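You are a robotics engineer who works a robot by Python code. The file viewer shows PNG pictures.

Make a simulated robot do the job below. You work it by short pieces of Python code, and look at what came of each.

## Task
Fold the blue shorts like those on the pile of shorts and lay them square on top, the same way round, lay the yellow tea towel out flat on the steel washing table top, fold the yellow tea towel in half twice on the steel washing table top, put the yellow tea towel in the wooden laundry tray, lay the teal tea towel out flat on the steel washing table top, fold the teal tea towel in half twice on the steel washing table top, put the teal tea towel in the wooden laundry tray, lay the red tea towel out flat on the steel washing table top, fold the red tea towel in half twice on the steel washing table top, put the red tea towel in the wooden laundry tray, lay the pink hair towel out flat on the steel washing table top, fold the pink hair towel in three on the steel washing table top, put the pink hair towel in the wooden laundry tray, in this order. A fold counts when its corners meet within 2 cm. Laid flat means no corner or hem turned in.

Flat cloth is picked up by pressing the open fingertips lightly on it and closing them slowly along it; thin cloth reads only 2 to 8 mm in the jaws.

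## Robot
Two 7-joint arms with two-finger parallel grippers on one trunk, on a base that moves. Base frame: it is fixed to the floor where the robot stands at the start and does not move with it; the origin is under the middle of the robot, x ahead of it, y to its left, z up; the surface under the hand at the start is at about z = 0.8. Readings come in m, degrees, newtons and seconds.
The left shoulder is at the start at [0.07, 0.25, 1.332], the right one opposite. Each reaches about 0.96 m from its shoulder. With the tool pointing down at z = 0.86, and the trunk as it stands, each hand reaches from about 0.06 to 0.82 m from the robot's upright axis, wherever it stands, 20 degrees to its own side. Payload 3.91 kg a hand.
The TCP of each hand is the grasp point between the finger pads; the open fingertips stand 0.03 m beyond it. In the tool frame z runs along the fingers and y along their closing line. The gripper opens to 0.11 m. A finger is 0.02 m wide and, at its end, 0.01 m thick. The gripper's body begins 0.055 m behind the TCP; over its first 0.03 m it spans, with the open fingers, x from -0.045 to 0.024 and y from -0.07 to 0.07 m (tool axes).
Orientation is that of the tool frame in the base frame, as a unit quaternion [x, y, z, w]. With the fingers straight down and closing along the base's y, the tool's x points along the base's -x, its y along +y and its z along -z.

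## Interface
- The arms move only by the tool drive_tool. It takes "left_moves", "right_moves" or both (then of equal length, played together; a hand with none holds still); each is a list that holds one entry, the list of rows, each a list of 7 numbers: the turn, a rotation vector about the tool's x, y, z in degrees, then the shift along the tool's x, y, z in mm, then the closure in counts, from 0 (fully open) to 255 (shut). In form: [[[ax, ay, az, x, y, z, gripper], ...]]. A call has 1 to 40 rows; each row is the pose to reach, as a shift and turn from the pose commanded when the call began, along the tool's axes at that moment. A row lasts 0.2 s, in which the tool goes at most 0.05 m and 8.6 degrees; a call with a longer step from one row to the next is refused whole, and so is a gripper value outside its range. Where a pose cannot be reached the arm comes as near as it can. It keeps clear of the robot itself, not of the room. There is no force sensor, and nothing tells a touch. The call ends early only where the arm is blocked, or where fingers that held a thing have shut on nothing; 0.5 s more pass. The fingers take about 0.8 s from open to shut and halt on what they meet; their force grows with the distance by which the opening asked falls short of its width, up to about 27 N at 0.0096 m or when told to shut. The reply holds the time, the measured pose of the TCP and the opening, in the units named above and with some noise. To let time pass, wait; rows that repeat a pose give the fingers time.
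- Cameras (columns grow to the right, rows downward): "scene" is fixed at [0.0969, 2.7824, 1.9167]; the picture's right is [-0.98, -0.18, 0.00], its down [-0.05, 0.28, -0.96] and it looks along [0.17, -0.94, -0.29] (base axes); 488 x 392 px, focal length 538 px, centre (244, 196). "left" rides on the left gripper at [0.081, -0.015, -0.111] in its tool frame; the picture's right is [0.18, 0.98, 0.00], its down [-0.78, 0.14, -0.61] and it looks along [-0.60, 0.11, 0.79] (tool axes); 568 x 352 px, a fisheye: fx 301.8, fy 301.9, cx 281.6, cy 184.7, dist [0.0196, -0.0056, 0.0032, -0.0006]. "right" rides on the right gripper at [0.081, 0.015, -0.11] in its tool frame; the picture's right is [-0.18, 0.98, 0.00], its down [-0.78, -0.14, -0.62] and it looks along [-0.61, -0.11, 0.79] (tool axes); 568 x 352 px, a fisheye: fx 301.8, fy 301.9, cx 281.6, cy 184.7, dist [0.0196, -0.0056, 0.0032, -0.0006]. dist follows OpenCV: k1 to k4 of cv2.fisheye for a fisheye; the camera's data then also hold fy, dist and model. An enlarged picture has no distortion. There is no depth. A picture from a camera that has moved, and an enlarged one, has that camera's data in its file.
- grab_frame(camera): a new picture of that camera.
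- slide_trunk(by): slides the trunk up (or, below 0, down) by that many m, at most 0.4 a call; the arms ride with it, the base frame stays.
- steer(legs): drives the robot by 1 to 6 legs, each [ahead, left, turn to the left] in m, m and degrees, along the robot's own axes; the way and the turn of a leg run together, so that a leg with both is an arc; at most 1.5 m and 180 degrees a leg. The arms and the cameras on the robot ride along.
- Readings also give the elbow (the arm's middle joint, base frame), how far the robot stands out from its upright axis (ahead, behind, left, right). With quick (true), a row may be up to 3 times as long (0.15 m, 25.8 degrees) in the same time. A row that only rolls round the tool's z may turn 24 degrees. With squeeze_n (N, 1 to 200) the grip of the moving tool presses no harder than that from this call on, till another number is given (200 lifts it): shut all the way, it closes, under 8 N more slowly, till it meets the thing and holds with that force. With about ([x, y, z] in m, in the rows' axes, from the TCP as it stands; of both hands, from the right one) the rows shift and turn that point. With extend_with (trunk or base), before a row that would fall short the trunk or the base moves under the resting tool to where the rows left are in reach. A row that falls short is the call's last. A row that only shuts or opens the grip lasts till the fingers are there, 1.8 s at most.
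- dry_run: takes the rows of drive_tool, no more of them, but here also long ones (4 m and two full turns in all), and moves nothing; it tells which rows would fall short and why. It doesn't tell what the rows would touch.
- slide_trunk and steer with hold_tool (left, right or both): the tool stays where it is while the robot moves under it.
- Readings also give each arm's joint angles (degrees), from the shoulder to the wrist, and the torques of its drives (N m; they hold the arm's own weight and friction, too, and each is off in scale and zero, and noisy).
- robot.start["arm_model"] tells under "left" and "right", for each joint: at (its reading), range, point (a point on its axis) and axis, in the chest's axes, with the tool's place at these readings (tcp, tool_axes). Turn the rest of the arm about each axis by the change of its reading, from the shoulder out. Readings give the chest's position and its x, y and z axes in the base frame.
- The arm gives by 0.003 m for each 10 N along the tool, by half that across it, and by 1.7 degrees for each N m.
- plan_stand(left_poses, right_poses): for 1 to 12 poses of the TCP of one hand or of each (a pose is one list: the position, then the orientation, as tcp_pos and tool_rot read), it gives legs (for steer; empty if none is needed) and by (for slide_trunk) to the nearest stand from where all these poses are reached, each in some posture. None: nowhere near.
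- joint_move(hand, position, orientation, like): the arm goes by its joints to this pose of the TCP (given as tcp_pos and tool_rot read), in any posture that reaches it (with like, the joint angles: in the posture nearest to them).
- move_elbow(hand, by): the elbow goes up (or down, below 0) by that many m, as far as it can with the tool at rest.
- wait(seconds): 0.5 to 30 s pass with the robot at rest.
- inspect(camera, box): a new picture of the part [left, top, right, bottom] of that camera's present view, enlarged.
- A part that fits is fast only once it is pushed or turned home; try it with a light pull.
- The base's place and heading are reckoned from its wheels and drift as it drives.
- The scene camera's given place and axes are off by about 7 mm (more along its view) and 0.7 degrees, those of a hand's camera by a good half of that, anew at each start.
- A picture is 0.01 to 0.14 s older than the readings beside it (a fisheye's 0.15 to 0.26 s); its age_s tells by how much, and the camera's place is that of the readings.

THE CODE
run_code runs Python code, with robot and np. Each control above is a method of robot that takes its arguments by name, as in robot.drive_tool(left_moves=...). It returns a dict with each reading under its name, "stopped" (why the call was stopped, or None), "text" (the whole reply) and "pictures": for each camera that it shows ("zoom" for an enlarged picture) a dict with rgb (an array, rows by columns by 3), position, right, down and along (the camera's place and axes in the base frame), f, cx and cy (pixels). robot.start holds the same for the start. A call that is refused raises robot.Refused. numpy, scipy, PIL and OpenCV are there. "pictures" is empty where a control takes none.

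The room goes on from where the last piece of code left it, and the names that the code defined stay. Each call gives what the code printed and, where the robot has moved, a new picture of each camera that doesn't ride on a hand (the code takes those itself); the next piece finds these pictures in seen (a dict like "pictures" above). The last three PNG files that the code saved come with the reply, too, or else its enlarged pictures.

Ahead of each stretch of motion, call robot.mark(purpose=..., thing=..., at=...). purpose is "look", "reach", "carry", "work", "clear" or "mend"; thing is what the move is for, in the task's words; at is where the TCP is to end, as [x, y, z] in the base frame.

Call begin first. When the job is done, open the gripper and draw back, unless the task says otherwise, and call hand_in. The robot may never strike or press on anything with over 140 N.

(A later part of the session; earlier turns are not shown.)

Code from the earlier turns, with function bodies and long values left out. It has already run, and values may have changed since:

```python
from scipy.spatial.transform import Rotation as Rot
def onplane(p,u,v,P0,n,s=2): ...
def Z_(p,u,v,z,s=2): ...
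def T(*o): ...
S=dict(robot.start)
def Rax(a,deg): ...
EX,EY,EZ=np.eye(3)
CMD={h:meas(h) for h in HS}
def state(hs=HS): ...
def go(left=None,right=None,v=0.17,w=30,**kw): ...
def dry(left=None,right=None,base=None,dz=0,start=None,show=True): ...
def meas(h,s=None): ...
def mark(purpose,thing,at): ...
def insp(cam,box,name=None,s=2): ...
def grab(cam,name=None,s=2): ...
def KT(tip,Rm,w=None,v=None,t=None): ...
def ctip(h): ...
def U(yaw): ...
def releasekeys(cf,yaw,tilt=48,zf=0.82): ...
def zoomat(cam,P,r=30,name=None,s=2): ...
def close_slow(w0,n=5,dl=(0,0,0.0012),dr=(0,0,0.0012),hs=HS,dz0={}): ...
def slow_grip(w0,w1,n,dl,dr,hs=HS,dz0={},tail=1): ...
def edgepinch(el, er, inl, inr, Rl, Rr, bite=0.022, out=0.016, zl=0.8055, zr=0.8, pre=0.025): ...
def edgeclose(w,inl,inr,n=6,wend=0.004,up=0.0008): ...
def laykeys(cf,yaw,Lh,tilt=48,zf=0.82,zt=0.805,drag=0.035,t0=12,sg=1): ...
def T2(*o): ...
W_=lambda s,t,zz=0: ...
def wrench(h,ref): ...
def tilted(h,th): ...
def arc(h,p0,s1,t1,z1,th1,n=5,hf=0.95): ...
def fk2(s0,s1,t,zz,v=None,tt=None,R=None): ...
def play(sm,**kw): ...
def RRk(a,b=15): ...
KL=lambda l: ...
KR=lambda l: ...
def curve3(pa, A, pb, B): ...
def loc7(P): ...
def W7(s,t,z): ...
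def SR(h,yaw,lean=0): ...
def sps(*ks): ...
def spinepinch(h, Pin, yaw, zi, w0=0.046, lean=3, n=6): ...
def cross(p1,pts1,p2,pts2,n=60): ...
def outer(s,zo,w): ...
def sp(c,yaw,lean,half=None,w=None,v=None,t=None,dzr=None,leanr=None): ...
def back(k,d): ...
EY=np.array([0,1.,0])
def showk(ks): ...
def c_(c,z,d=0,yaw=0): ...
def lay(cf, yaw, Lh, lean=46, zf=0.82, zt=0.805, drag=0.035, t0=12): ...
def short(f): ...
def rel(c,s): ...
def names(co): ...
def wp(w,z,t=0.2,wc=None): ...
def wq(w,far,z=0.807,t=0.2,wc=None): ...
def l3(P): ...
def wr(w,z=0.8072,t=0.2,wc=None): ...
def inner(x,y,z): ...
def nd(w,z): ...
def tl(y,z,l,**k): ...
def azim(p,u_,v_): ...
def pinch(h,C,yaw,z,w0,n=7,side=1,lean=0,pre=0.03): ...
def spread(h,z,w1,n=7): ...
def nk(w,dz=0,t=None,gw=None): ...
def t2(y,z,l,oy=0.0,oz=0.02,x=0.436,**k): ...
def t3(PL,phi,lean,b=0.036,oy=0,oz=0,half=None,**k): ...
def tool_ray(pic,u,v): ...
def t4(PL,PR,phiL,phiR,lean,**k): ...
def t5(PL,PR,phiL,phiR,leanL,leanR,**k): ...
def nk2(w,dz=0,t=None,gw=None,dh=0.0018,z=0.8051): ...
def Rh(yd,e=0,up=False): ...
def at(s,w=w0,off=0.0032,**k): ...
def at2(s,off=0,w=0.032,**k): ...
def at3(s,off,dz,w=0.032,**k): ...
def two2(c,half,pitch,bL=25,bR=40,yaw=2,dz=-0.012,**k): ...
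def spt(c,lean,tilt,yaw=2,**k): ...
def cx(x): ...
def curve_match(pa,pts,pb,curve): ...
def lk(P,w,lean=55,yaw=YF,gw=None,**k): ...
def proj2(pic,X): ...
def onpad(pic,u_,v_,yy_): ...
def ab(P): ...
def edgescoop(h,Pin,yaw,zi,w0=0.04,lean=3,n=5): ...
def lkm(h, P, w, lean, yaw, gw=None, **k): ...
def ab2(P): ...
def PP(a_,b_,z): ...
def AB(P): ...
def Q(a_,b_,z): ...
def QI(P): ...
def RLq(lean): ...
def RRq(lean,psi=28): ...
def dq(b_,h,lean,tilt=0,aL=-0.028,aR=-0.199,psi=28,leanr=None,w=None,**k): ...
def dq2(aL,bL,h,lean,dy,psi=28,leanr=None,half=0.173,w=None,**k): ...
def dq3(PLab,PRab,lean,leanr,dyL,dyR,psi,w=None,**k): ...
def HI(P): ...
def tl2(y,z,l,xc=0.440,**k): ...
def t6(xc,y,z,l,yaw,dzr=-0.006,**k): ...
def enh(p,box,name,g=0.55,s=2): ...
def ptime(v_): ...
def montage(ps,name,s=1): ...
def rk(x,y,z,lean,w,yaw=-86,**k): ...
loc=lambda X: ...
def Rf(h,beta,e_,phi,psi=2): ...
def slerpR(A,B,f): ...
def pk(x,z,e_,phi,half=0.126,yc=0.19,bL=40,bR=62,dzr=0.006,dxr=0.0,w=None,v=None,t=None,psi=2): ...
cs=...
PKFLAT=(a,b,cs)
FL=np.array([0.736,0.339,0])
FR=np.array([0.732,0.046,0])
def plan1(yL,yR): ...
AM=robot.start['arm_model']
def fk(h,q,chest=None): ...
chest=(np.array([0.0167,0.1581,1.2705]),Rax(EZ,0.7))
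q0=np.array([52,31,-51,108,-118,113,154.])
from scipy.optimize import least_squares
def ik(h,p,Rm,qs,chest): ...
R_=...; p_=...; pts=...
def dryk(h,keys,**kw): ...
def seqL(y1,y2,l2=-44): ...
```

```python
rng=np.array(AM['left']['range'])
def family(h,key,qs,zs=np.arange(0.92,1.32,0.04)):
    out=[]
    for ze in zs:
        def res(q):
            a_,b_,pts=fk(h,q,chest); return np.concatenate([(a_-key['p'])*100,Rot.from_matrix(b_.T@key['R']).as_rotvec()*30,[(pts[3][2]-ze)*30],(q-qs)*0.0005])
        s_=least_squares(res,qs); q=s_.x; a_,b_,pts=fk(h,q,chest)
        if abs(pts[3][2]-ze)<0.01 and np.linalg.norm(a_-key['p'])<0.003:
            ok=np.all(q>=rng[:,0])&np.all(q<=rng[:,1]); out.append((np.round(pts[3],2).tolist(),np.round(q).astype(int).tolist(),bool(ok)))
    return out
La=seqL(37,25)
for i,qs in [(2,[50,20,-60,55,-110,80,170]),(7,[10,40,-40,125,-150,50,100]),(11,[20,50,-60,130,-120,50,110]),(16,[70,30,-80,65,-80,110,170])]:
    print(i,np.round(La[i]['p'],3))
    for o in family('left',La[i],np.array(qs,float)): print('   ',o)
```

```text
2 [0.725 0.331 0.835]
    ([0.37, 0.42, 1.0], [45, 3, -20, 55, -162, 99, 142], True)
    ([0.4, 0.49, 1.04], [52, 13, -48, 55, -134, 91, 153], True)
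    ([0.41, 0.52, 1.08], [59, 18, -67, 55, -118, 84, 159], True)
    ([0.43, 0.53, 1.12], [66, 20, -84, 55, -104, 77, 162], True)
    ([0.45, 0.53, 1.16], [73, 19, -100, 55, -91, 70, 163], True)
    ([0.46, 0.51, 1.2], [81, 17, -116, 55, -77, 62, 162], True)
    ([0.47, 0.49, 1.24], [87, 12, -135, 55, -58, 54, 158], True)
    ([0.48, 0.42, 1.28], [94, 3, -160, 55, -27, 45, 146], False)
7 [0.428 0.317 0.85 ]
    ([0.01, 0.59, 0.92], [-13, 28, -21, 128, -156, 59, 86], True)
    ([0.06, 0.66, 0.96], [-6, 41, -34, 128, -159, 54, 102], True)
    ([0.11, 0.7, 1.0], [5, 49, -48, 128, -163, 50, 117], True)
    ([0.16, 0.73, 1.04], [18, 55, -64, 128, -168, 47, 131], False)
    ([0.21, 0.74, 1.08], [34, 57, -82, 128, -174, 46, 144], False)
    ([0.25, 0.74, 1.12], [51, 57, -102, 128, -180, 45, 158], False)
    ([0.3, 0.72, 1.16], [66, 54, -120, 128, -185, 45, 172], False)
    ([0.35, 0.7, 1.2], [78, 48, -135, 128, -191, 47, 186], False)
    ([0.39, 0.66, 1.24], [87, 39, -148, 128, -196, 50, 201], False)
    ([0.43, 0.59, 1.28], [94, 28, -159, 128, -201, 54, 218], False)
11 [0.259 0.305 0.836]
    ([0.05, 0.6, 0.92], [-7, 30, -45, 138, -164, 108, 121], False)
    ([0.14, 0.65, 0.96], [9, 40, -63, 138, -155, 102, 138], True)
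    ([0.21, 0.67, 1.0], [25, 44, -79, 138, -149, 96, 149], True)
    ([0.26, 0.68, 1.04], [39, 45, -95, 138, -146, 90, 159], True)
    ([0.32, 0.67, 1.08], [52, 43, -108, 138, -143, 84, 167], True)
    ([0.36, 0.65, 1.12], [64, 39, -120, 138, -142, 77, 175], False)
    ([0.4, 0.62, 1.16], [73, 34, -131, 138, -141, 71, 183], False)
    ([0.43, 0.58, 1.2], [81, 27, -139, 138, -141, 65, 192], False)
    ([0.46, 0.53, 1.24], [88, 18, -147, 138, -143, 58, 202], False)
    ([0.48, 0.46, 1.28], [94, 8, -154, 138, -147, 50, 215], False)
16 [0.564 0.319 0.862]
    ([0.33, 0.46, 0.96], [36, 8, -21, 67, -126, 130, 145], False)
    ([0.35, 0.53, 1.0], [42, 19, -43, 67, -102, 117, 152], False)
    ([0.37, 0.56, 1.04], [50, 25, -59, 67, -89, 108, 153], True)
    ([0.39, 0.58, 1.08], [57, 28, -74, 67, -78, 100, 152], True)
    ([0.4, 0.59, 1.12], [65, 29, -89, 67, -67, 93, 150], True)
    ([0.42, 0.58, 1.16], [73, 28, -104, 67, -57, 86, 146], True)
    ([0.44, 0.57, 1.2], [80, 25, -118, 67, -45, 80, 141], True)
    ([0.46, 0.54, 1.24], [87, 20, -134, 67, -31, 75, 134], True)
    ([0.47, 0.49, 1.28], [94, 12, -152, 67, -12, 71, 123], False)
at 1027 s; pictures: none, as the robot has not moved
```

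```python
yL,yR=37,-33
PL=FL-0.039*U(yL); PR=FR-0.039*U(yR)
kL,cL=edgescoop('left',PL,yL,0.8065,w0=0.05,lean=3,n=7); kR,cR=edgescoop('right',PR,yR,0.8005,w0=0.05,lean=3,n=7)
La=[KT([0.68,0.333,0.90],SR('left',28,-2),w=0.05),kL[0]]; Ra=[KT([0.68,0.05,0.90],SR('right',-26,-2),w=0.05),kR[0]]
r=dry(La+kL[1:]+cL,Ra+kR[1:]+cR)
if 'every row' in r['text']:
    mark('reach','pink hair towel',list(kL[2]['p']))
    go(La,Ra,v=0.15,w=35); state()
    a=grab('left','l.png'); b=grab('right','r.png')
```

```text
22 rows: every row is in reach
left p [0.7259 0.3304 0.8571] dev mm [-0.2 -1.2  0.2] rot 0.2 w 0.0511 q [  59.   15.  -60.   54. -124.   89.  157.] elb [0.42 0.5  1.08]
right p [0.723  0.0515 0.8506] dev mm [ 1.5 -1.2 -0.3] rot 0.2 w 0.0484 q [ 63.  16. -72.  55.  66. -83. -19.] elb [ 0.44 -0.17  1.1 ]
t 1029.8 chest [0.0181, 0.1581, 1.2702] base [0.0071, 0.1577, 0.7]
at 1030 s; pictures: scene, l.png, r.png
```

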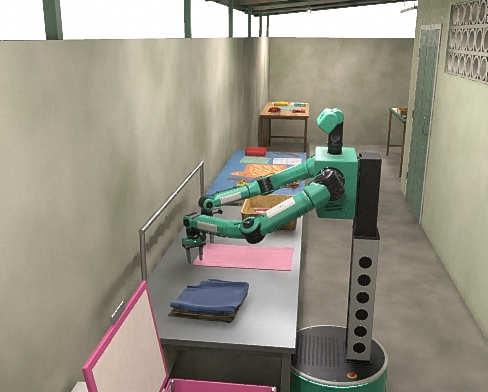

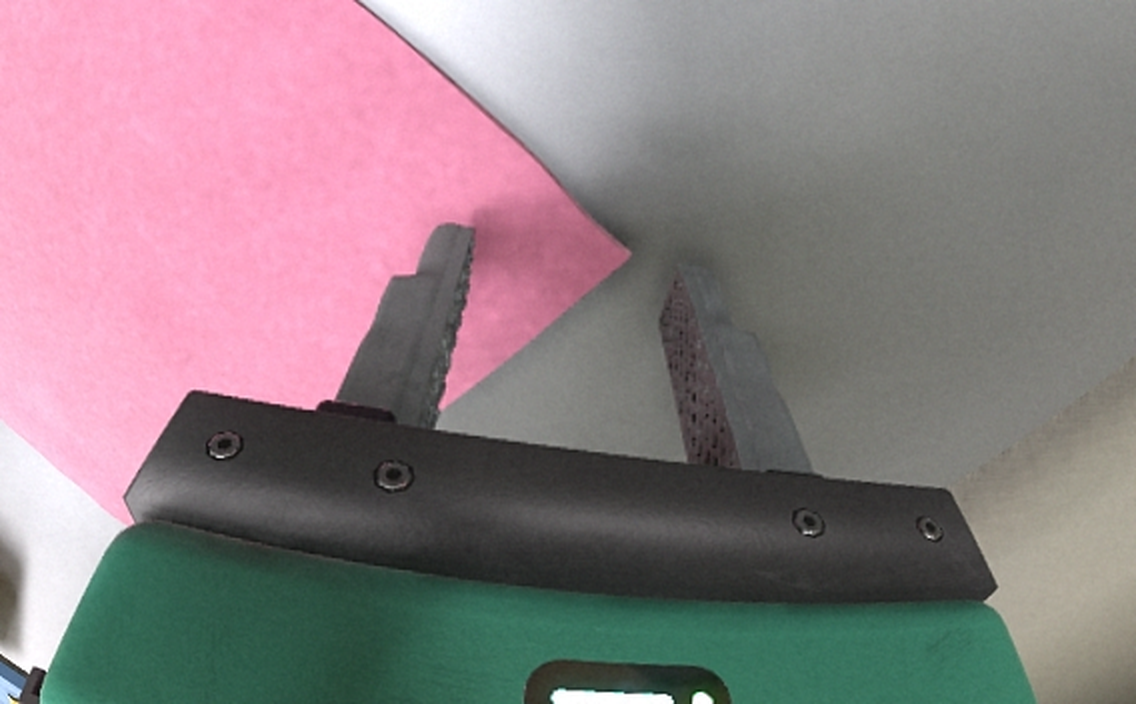

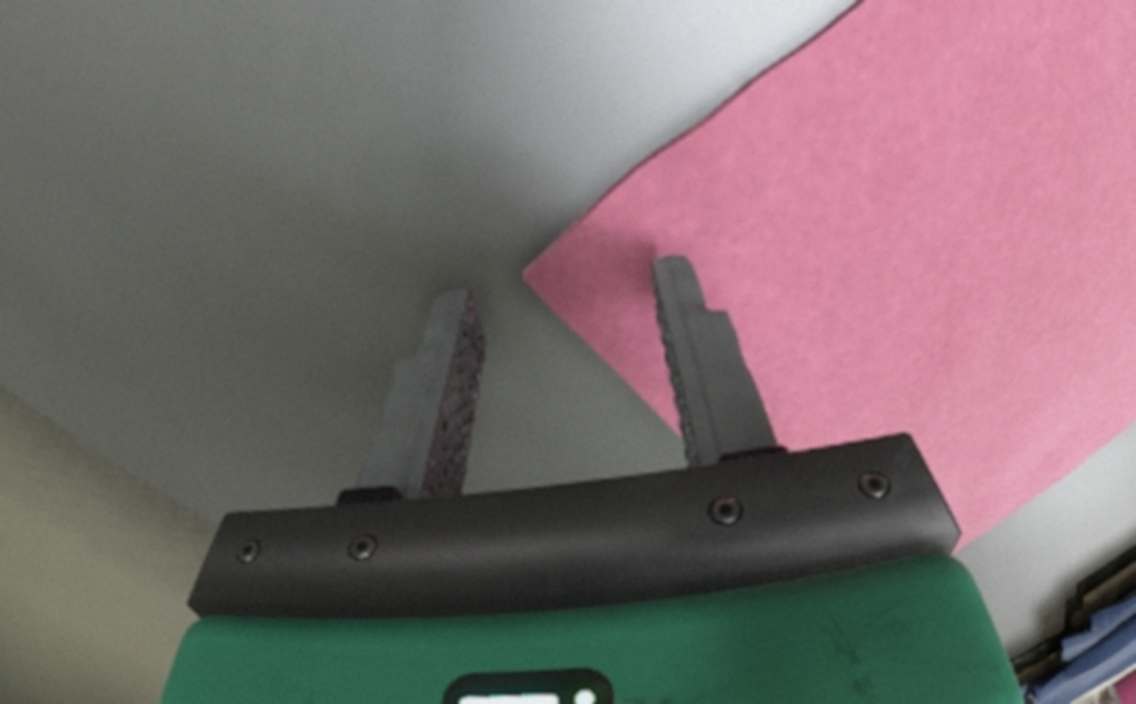

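```python
print('FL',Z_(a,630,254,0.809),T((a,630,254),(PKFLAT[0],894,206)))
print('FR',Z_(b,523,274,0.805),T((b,523,274),(PKFLAT[1],273,221)))
FL2=Z_(a,630,254,0.809)*[1,1,0]; FR2=Z_(b,523,274,0.805)*[1,1,0]
PL=FL2-0.039*U(yL)+[0.0002,0.0012,0]; PR=FR2-0.039*U(yR)+[-0.0015,0.0012,0]
kL,cL=edgescoop('left',PL,yL,0.8065,w0=0.05,lean=3,n=7); kR,cR=edgescoop('right',PR,yR,0.802,w0=0.05,lean=3,n=7)
mark('reach','pink hair towel',list(kL[2]['p']))
go(kL[1:],kR[1:]); state()
az=insp('left',[200,70,380,210],'lz.png'); bz=insp('right',[200,80,380,220],'rz.png')
```

```text
FL [0.7368 0.3391 0.809 ] (array([0.7385, 0.338 , 0.8049]), [0.0001, 0.0001])
FR [0.7303 0.0433 0.805 ] (array([0.732 , 0.0454, 0.8025]), [0.0012, 0.0012])
left p [0.7272 0.3314 0.8389] dev mm [ 0.2 -1.4  4. ] rot 0.1 w 0.0511 q [  58.   14.  -60.   51. -124.   86.  155.] elb [0.42 0.49 1.07]
right p [0.7195 0.0502 0.8326] dev mm [ 1.1 -1.1  2.2] rot 0.3 w 0.0484 q [ 62.  15. -73.  54.  65. -82. -20.] elb [ 0.43 -0.17  1.09]
t 1030.8 chest [0.0165, 0.1582, 1.2705] base [0.0071, 0.1577, 0.7]
at 1031 s; pictures: scene, lz.png, rz.png
```

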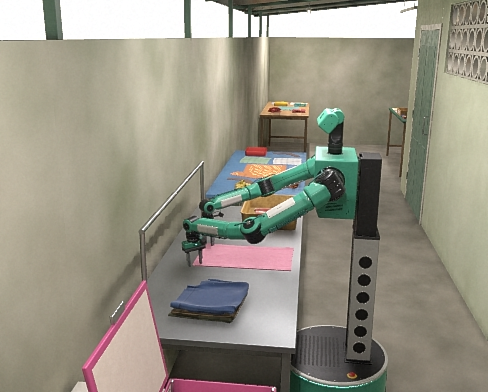

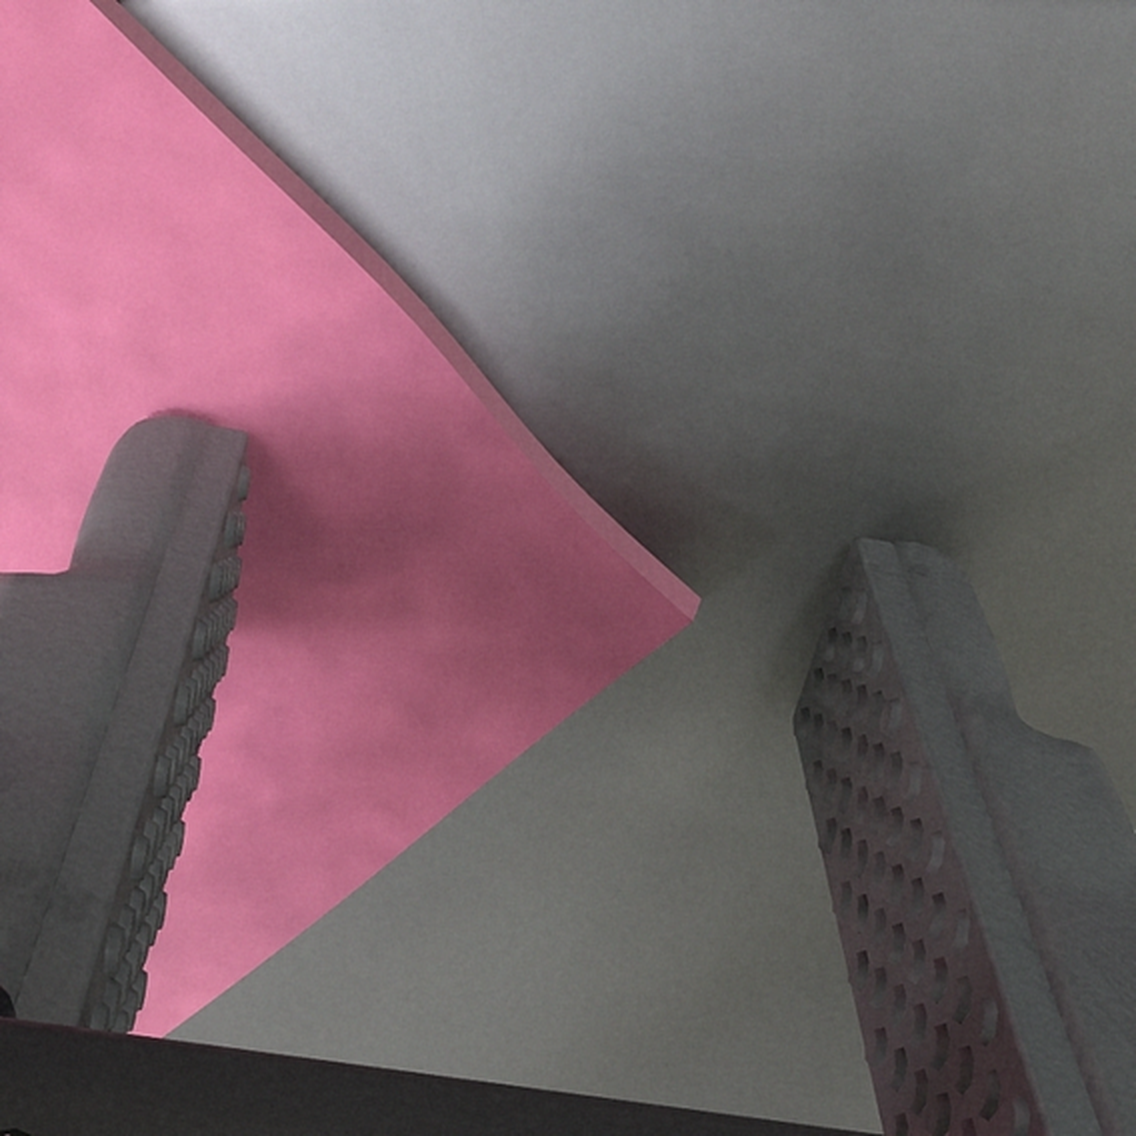

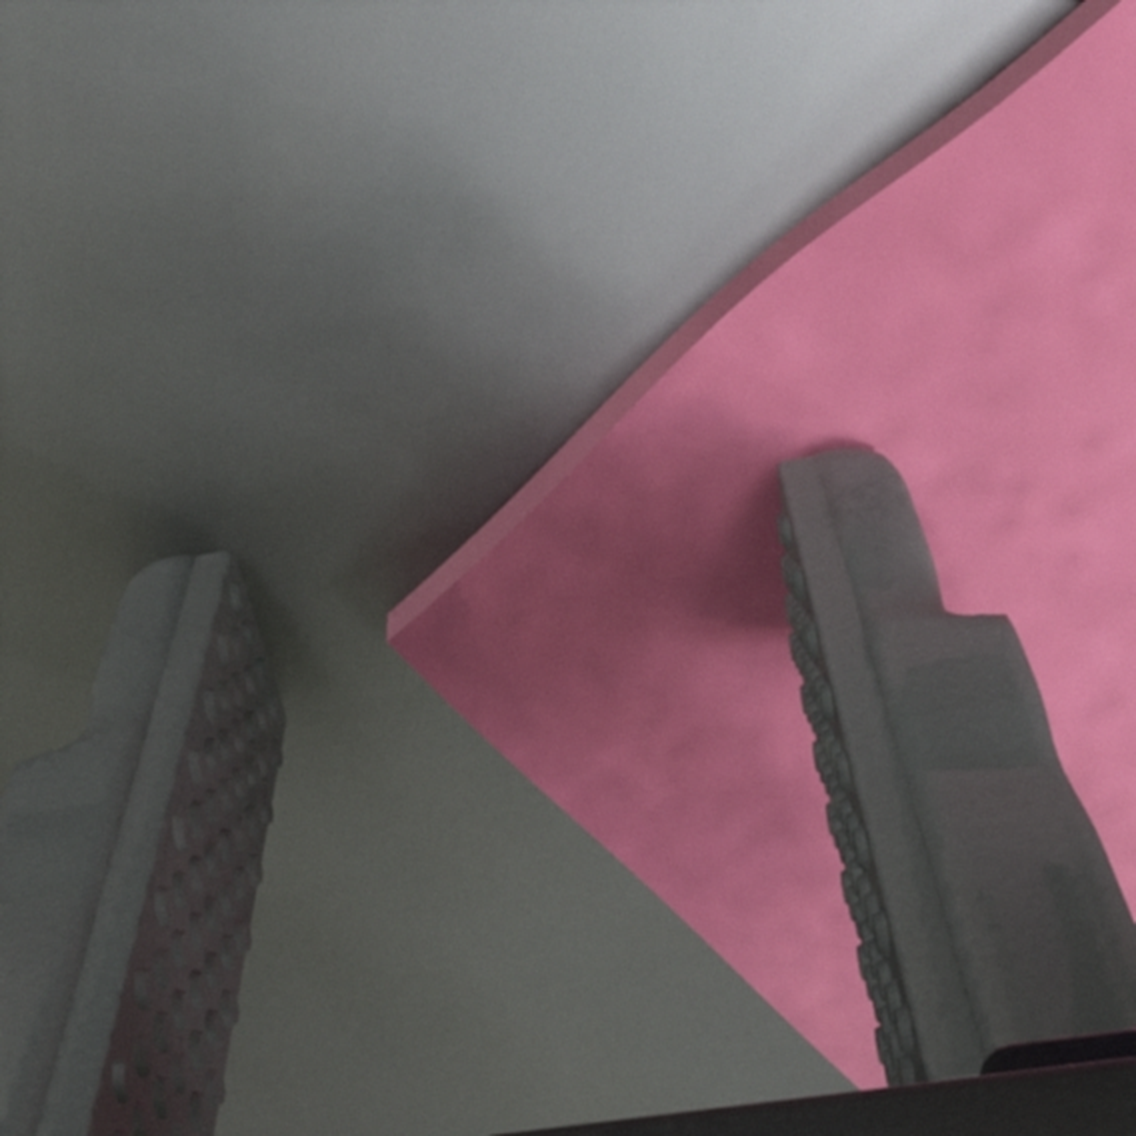

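```python
mark('work','pink hair towel',[0.69,0.316,0.87])
La=cL+[KT(PL+[-0.012,0,0.84],SR('left',33,0),w=0,v=0.07)]; Ra=cR+[KT(PR+[-0.012,0,0.834],SR('right',-29,0),w=0,v=0.07)]
go(La,Ra); state()
az=insp('left',[200,50,380,210],'lz.png'); bz=insp('right',[200,60,380,220],'rz.png'); cs=insp('scene',[185,225,235,275],'s.png')
```

```text
left p [0.6938 0.3153 0.8701] dev mm [-0.1 -1.5  0.1] rot 0.5 w 0.0043 q [  57.   19.  -61.   66. -125.   91.  161.] elb [0.4  0.52 1.07]
right p [0.685  0.0644 0.8634] dev mm [ 0.9 -1.3 -0.6] rot 0.3 w 0.0043 q [ 62.  20. -75.  68.  64. -85. -13.] elb [ 0.43 -0.2   1.1 ]
t 1039.3 chest [0.0178, 0.1581, 1.2706] base [0.0071, 0.1577, 0.7]
at 1039 s; pictures: scene, lz.png, rz.png, s.png
```

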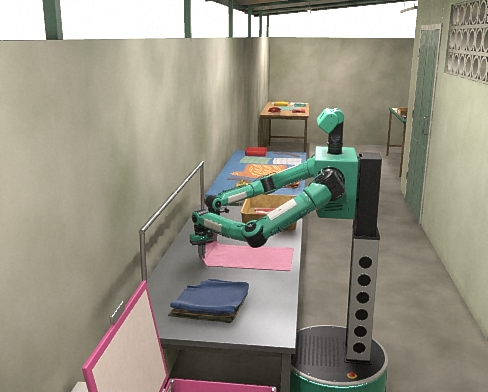

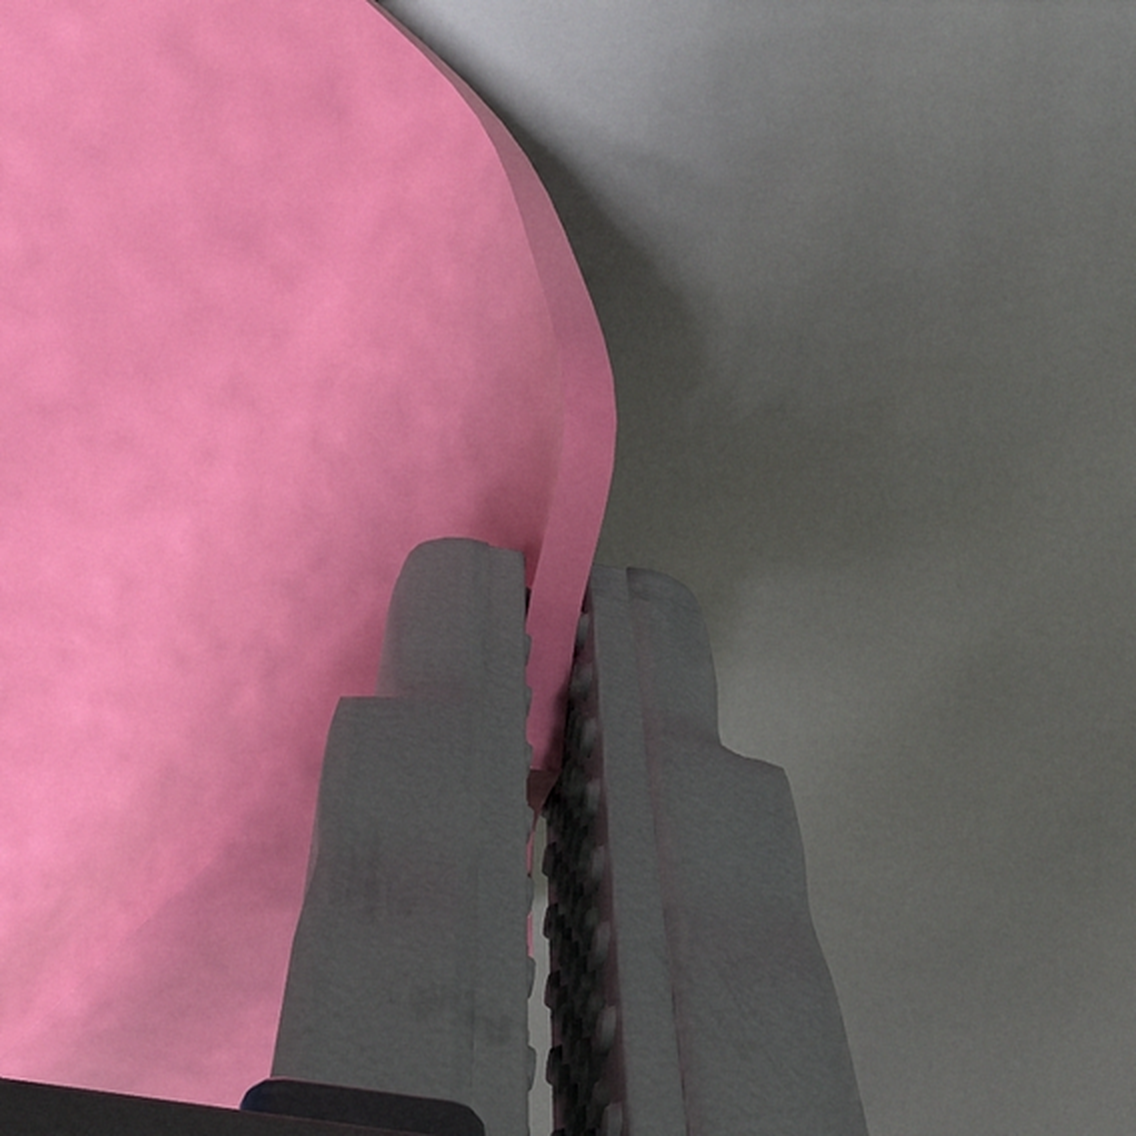

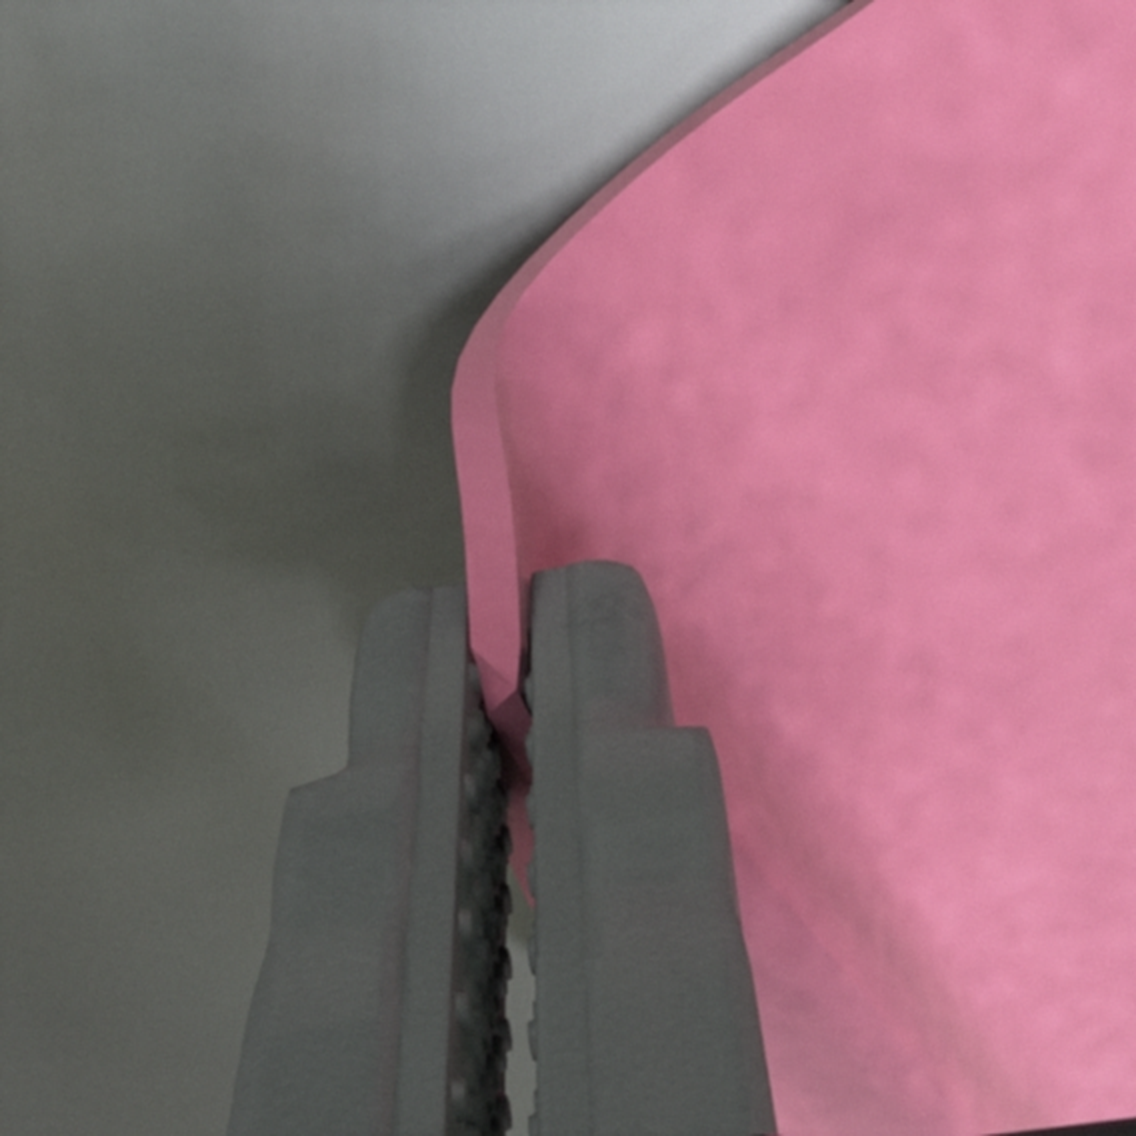

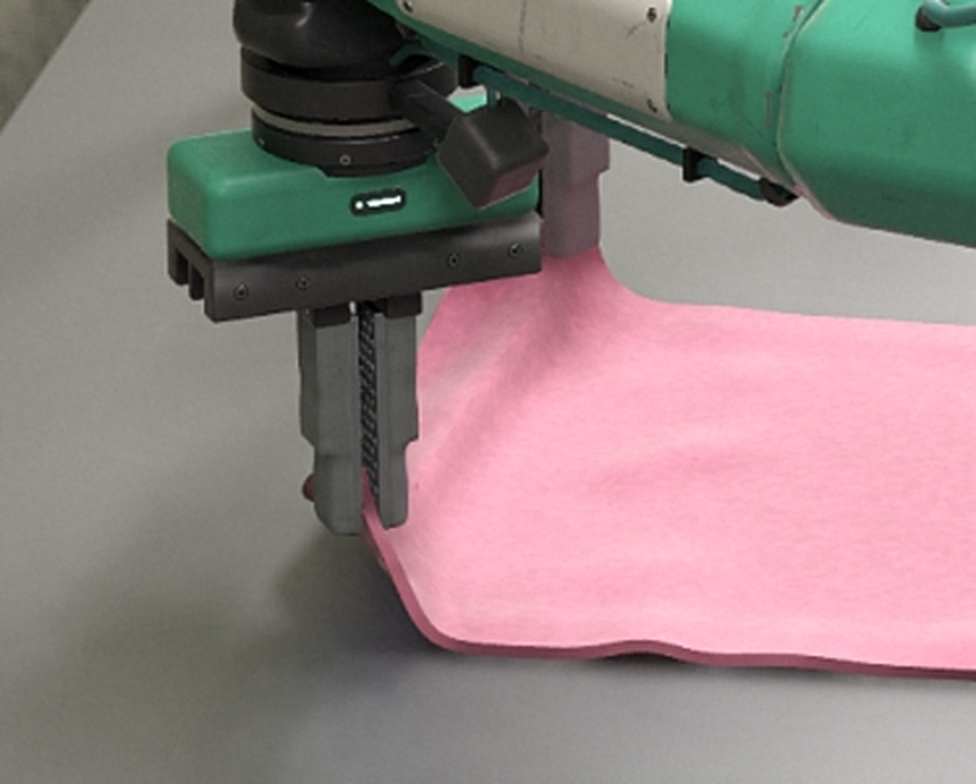

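```python
def inpad(h,pic,u_,v_,off=0.0):
    p_,R_=meas(h); t_=p_+0.03*R_[:,2]
    X=onplane(pic,u_,v_,t_+off*R_[:,1],R_[:,1]); return np.round(R_.T@(X-t_),4)
print('L corner',inpad('left',az,541,770),'edge',inpad('left',az,562,580),inpad('left',az,588,420))
print('L finger corner',inpad('left',az,588,566,0.0022),inpad('left',az,525,548,-0.0022))
print('R corner',inpad('right',bz,505,705),'edge',inpad('right',bz,494,580))
print('R finger corner',inpad('right',bz,468,587,-0.0022),inpad('right',bz,533,573,0.0022))
p_,R_=meas('left'); print(np.round(R_,2))
print(onplane(cs,365,472,ctip('left'),EY)-onplane(cs,362,530,ctip('left')+0.01*R_[:,0],EY))
```

```text
L corner [-0.0022  0.     -0.0171] edge [ 0.0085 -0.     -0.0035] [0.0206 0.     0.0023]
L finger corner [ 0.0092  0.0022 -0.0014] [ 0.0033 -0.0022  0.0126]
R corner [ 0.0086 -0.     -0.0214] edge [ 0.0142  0.     -0.0105]
R finger corner [ 0.0144 -0.0022 -0.0114] [0.0071 0.0022 0.0028]
[[-0.55  0.84 -0.01]
 [ 0.84  0.55 -0.  ]
 [ 0.   -0.01 -1.  ]]
[ 0.0006 -0.0084  0.0167]
at 1039 s; pictures: none, as the robot has not moved
```

```python
def Rc(h,beta,e_,phi,psi=2,dirn=1):
    # corner grip carried over a fold; dirn=1: far corner toward the robot, -1: near corner away
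    s_=(1 if h=='left' else -1)*dirn
    return Rax(EZ,psi)@Rax(EY,-dirn*phi)@SR(h,s_*beta,-dirn*(90-e_))
print(np.round(Rc('left',35,-46,180)-SR('left',-33,44),3).max(), np.round(Rc('right',35,-46,180)-SR('right',37,44),3).max(), np.round(Rc('left',35,90,0)-SR('left',37,0),3).max())
CL1=np.array([0.4153,0.328,0]); CR1=np.array([0.4188,0.0385,0])
tLf=CL1+0.015*U(-33)+[-0.002,0.001,0]; tRf=CR1+0.010*U(37)+[-0.002,0.0,0]; print(tLf,tRf)
La=[];Ra=[]
for x_,z_,ph,e_,fy in [(0.655,0.882,35,60,0.4),(0.585,0.912,80,22,0.8),(0.51,0.902,120,-5,0.9),(0.455,0.862,155,-30,1),(0.426,0.829,180,-46,1)]:
    dy=(x_-0.426)*np.tan(np.radians(2))
    La.append(KT([x_+tLf[0]-0.426,tLf[1]+dy-0.010*(1-fy),z_],Rc('left',35,e_,ph),v=0.12 if z_>0.84 else 0.07))
    Ra.append(KT([x_+tRf[0]-0.426,tRf[1]+dy+0.012*(1-fy),z_-0.006],Rc('right',35,e_,ph),v=0.12 if z_>0.84 else 0.07))
r=dry(La,Ra)
if 'every row' in r['text']:
    mark('work','pink hair towel',list(La[-1]['p']))
    go(La,Ra,v=0.12,w=30); state()
    a=grab('left','l.png'); b=grab('right','r.png'); cs=insp('scene',[205,225,300,290],'s.png')
```

```text
-0.0 -0.0 0.0
[0.4259 0.3208 0.    ] [0.4248 0.0445 0.    ]
19 rows: every row is in reach
left p [0.4079 0.3297 0.8512] dev mm [-0.6 -2.5  0.6] rot 0.5 w 0.0039 q [  -6.   42.  -36.  129. -164.   54.  109.] elb [0.06 0.67 0.97]
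right p [0.4084 0.0312 0.845 ] dev mm [ 0.2 -0.8  0.4] rot 0.3 w 0.0043 q [ 23.  53. -72. 129.   5. -50. -40.] elb [ 0.19 -0.4   1.04]
t 1043.6 chest [0.0135, 0.1575, 1.2707] base [0.0071, 0.1577, 0.7]
at 1044 s; pictures: scene, l.png, r.png, s.png
```

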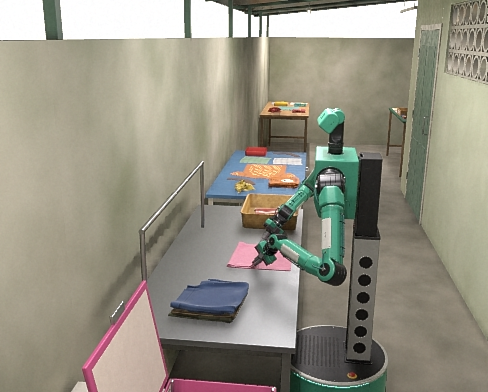

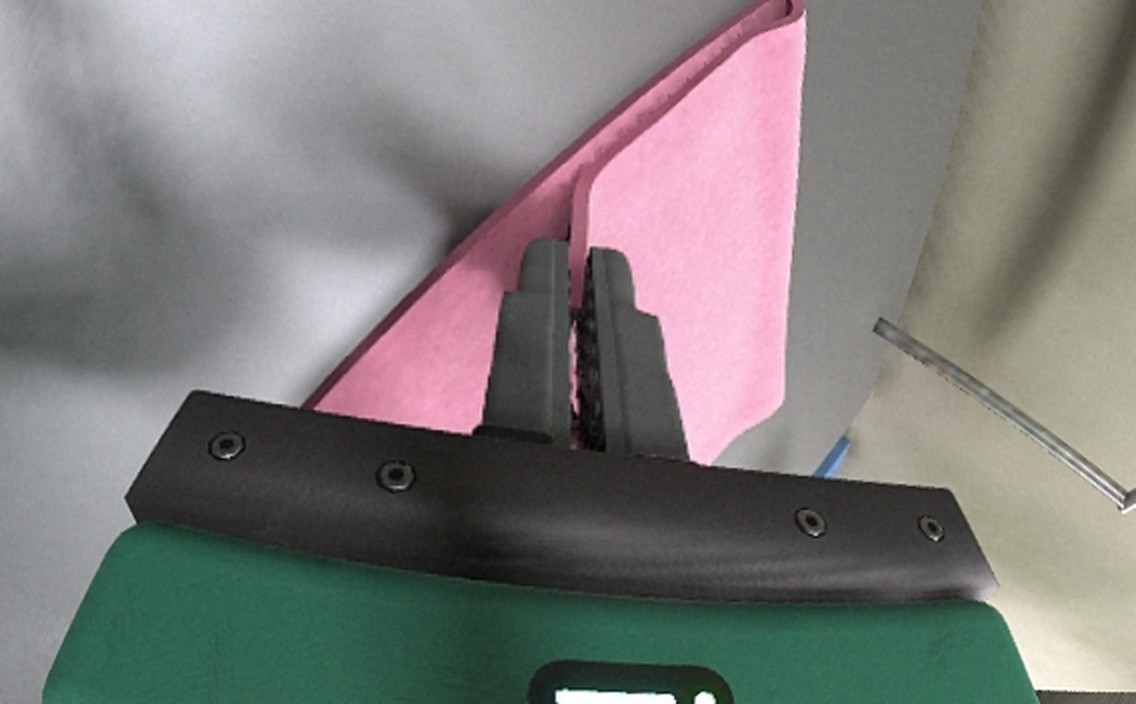

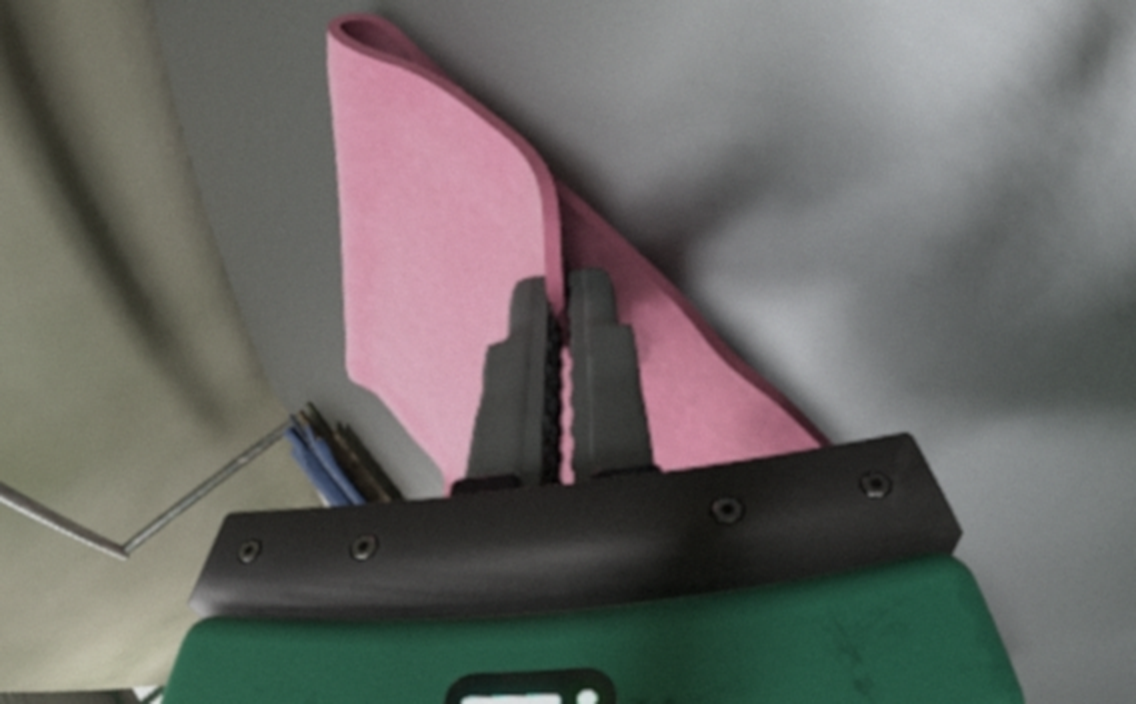

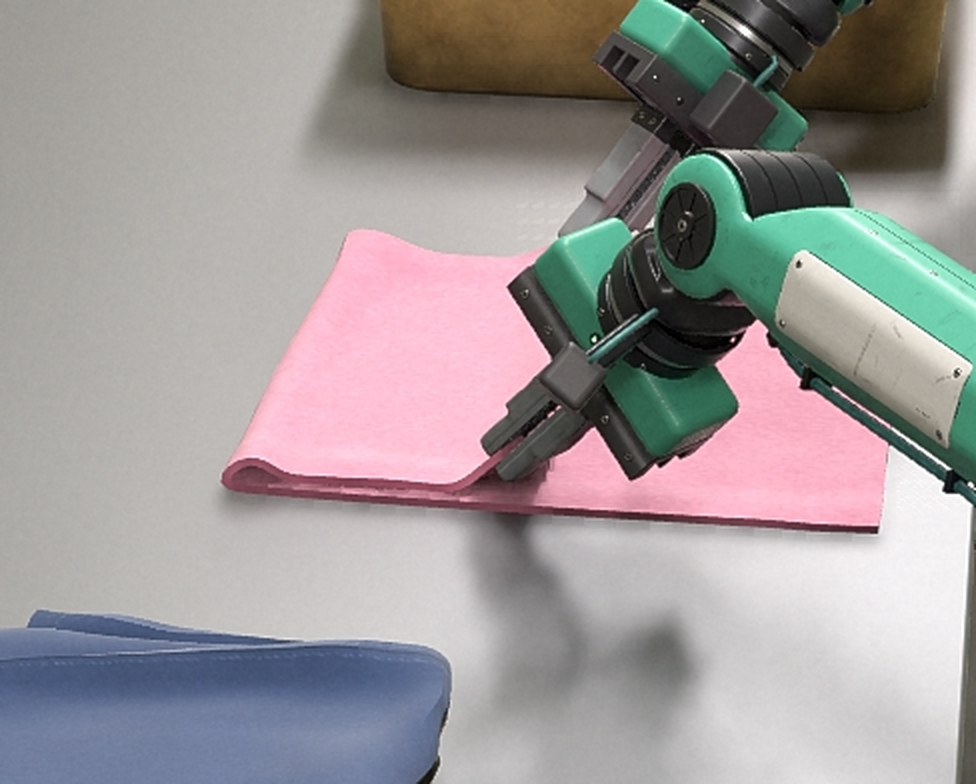

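```python
print('NL now',np.round(Z_(cs,878,527,0.803),4),' before [0.2521 0.3279]')
print('apex L scene',np.round(onplane(cs,221,478,[0,0.329,0],EY),4),'top',np.round(onplane(cs,245,459,[0,0.329,0],EY),4),'bot',np.round(onplane(cs,245,492,[0,0.329,0],EY),4))
print('apex L cam',np.round(Z_(a,805,12,0.815),4),'apex R cam',np.round(Z_(b,327,32,0.814),4))
print('L bottom edge',[np.round(Z_(a,u_,v_,0.809),4) for u_,v_ in [(318,408),(450,265),(570,160),(690,58),(770,3)]])
print('L top edge',[np.round(Z_(a,u_,v_,0.8135),4) for u_,v_ in [(610,165),(680,105),(745,42)]])
print('R bottom edge',[np.round(Z_(b,u_,v_,0.803),4) for u_,v_ in [(815,445),(700,335),(620,250),(565,198),(410,55)]])
print('R top edge',[np.round(Z_(b,u_,v_,0.809),4) for u_,v_ in [(525,165),(480,120),(430,80)]])
cs2=insp('scene',[222,252,268,278],'s.png'); az=insp('left',[260,0,420,140],'lz.png'); bz=insp('right',[150,0,310,140],'rz.png')
```

```text
NL now [0.2552 0.3283 0.803 ]  before [0.2521 0.3279]
apex L scene [0.5773 0.329  0.8071] top [0.5652 0.329  0.818 ] bot [0.5654 0.329  0.8004]
apex L cam [0.5661 0.3233 0.815 ] apex R cam [0.5664 0.0442 0.814 ]
L bottom edge [array([0.3548, 0.3277, 0.809 ]), array([0.4042, 0.3317, 0.809 ]), array([0.4485, 0.3317, 0.809 ]), array([0.5031, 0.3335, 0.809 ]), array([0.551 , 0.3319, 0.809 ])]
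L top edge [array([0.458 , 0.3243, 0.8135]), array([0.4905, 0.3246, 0.8135]), array([0.5271, 0.3285, 0.8135])]
R bottom edge [array([0.3508, 0.0318, 0.803 ]), array([0.3949, 0.0361, 0.803 ]), array([0.4277, 0.0352, 0.803 ]), array([0.4506, 0.0358, 0.803 ]), array([0.5284, 0.036 , 0.803 ])]
R top edge [array([0.4637, 0.0307, 0.809 ]), array([0.4845, 0.0298, 0.809 ]), array([0.5094, 0.0318, 0.809 ])]
at 1044 s; pictures: s.png, lz.png, rz.png
```

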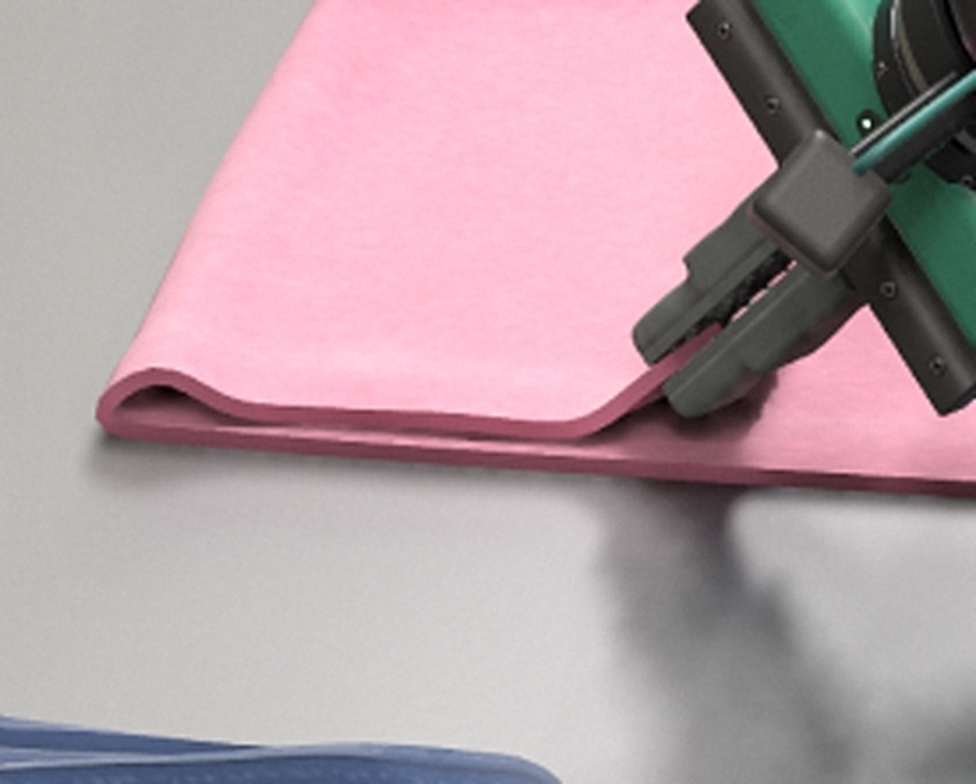

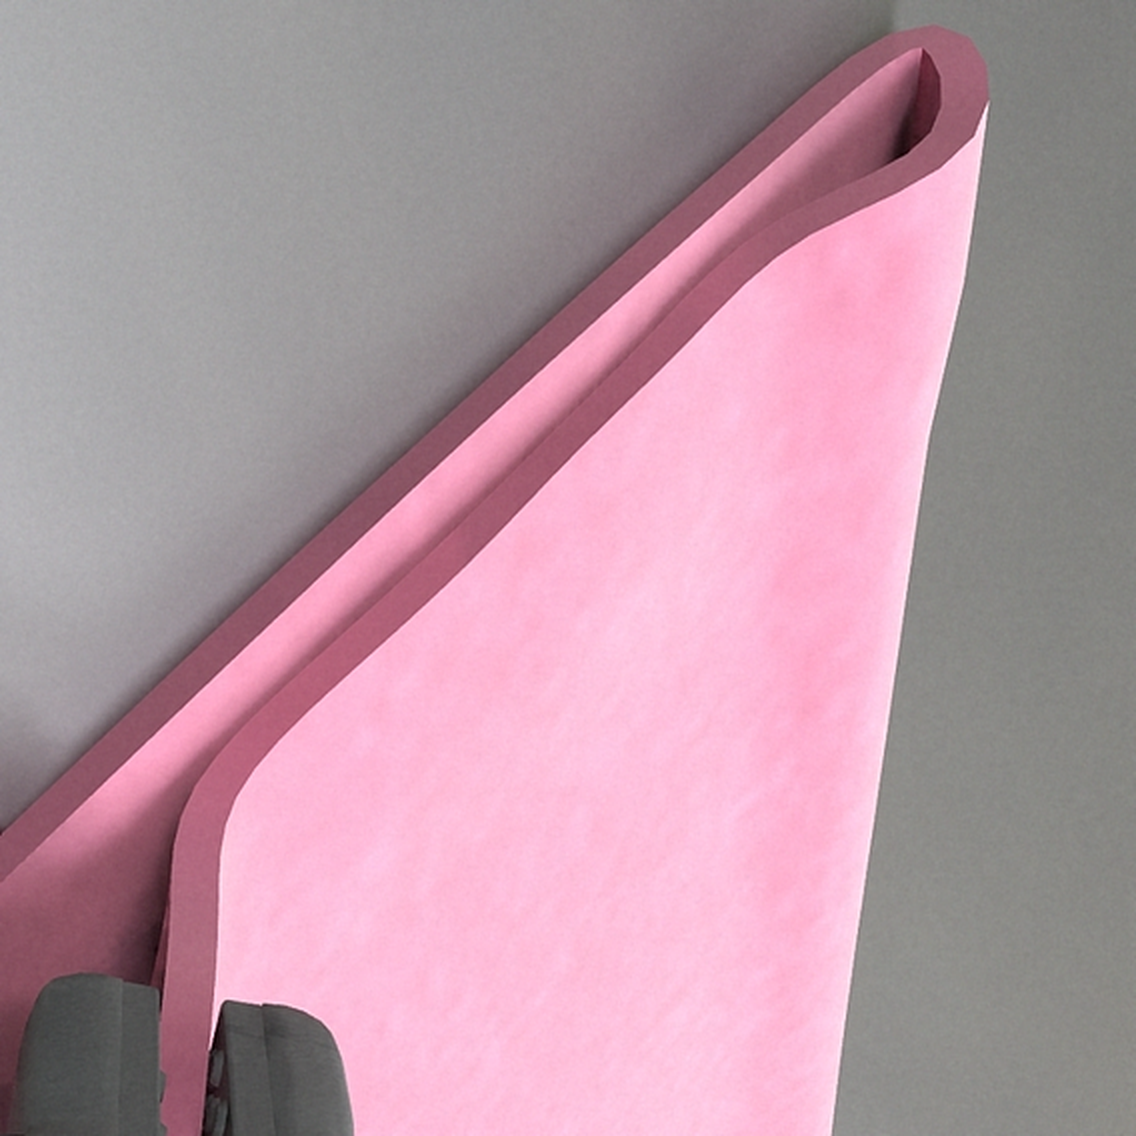

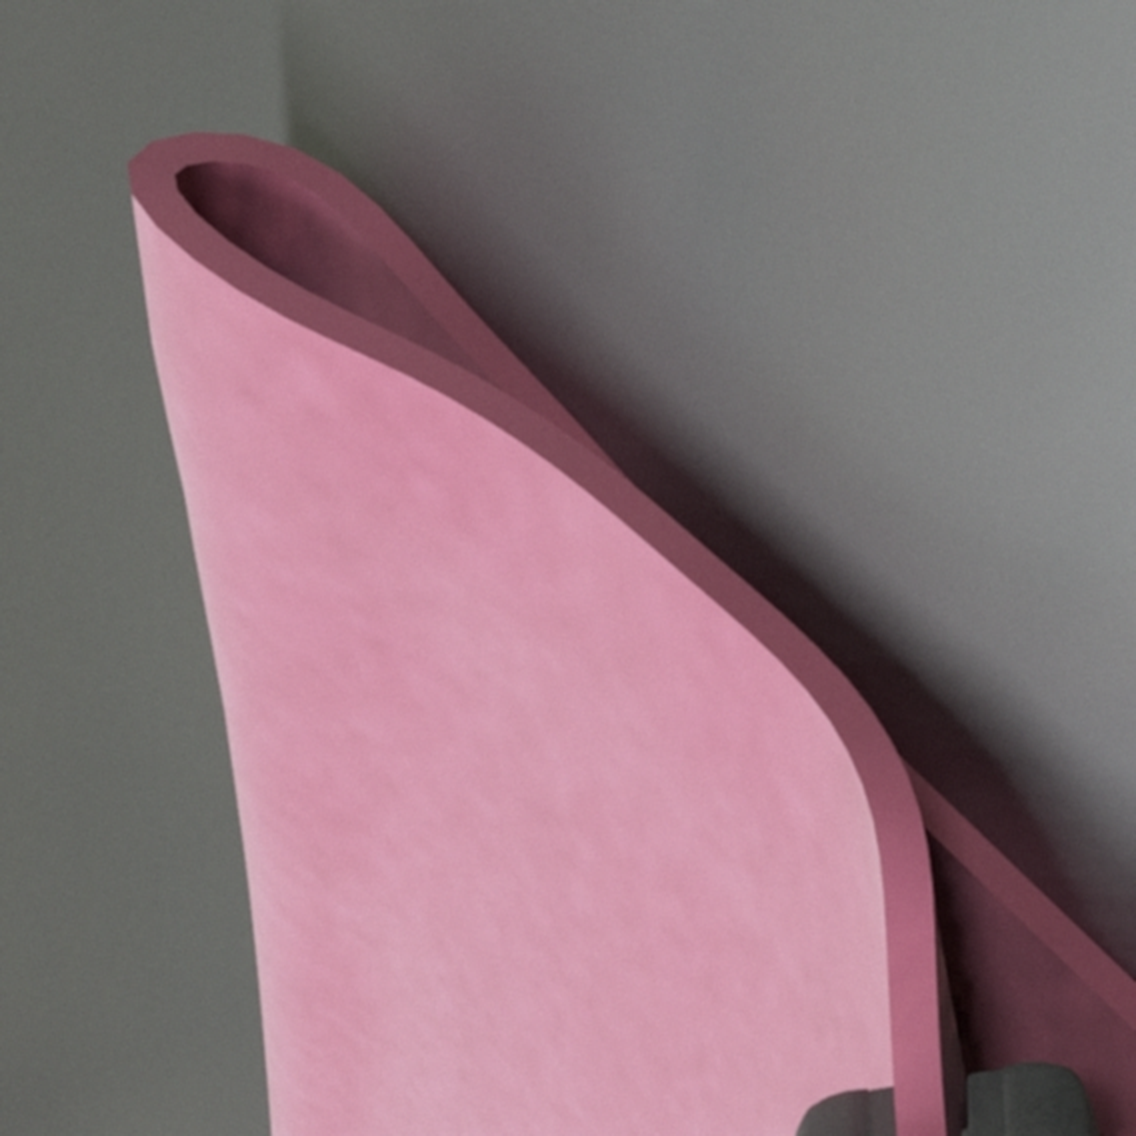

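```python
tLf=np.array([0.439,0.328,0]); tRf=np.array([0.434,0.0495,0])
La=[];Ra=[]
for x_,z_,ph,e_,v_ in [(0.445,0.868,160,-34,0.08),(0.478,0.908,135,-15,0.1),(0.503,0.897,132,-13,0.08),(0.474,0.858,158,-34,0.08),(0.439,0.829,180,-48,0.06)]:
    dy=(x_-0.439)*np.tan(np.radians(2)); s_=0.5 if x_==0.445 else 1
    La.append(KT([x_,tLf[1]+dy-0.004*(1-s_),z_],Rc('left',36,e_,ph),v=v_))
    Ra.append(KT([x_+(tRf[0]-tLf[0])*s_,tRf[1]+dy-0.004*(1-s_),z_-0.006],Rc('right',35,e_,ph),v=v_))
r=dry(La,Ra)
if 'every row' in r['text']:
    mark('mend','pink hair towel',list(La[-1]['p']))
    go(La,Ra,v=0.1,w=30); state()
    a=grab('left','l.png'); b=grab('right','r.png'); cs=insp('scene',[205,225,300,290],'s.png')
```

```text
15 rows: every row is in reach
left p [0.4226 0.3374 0.8519] dev mm [ 0.2 -1.8  0.6] rot 0.3 w 0.0039 q [  -2.   44.  -36.  128. -159.   56.  108.] elb [0.08 0.68 0.97]
right p [0.4178 0.0371 0.8443] dev mm [-0.1 -0.3 -1. ] rot 0.3 w 0.0043 q [ 25.  52. -73. 128.   8. -53. -41.] elb [ 0.21 -0.39  1.04]
t 1047.4 chest [0.0147, 0.1578, 1.2705] base [0.0072, 0.1577, 0.7]
at 1047 s; pictures: scene, l.png, r.png, s.png
```

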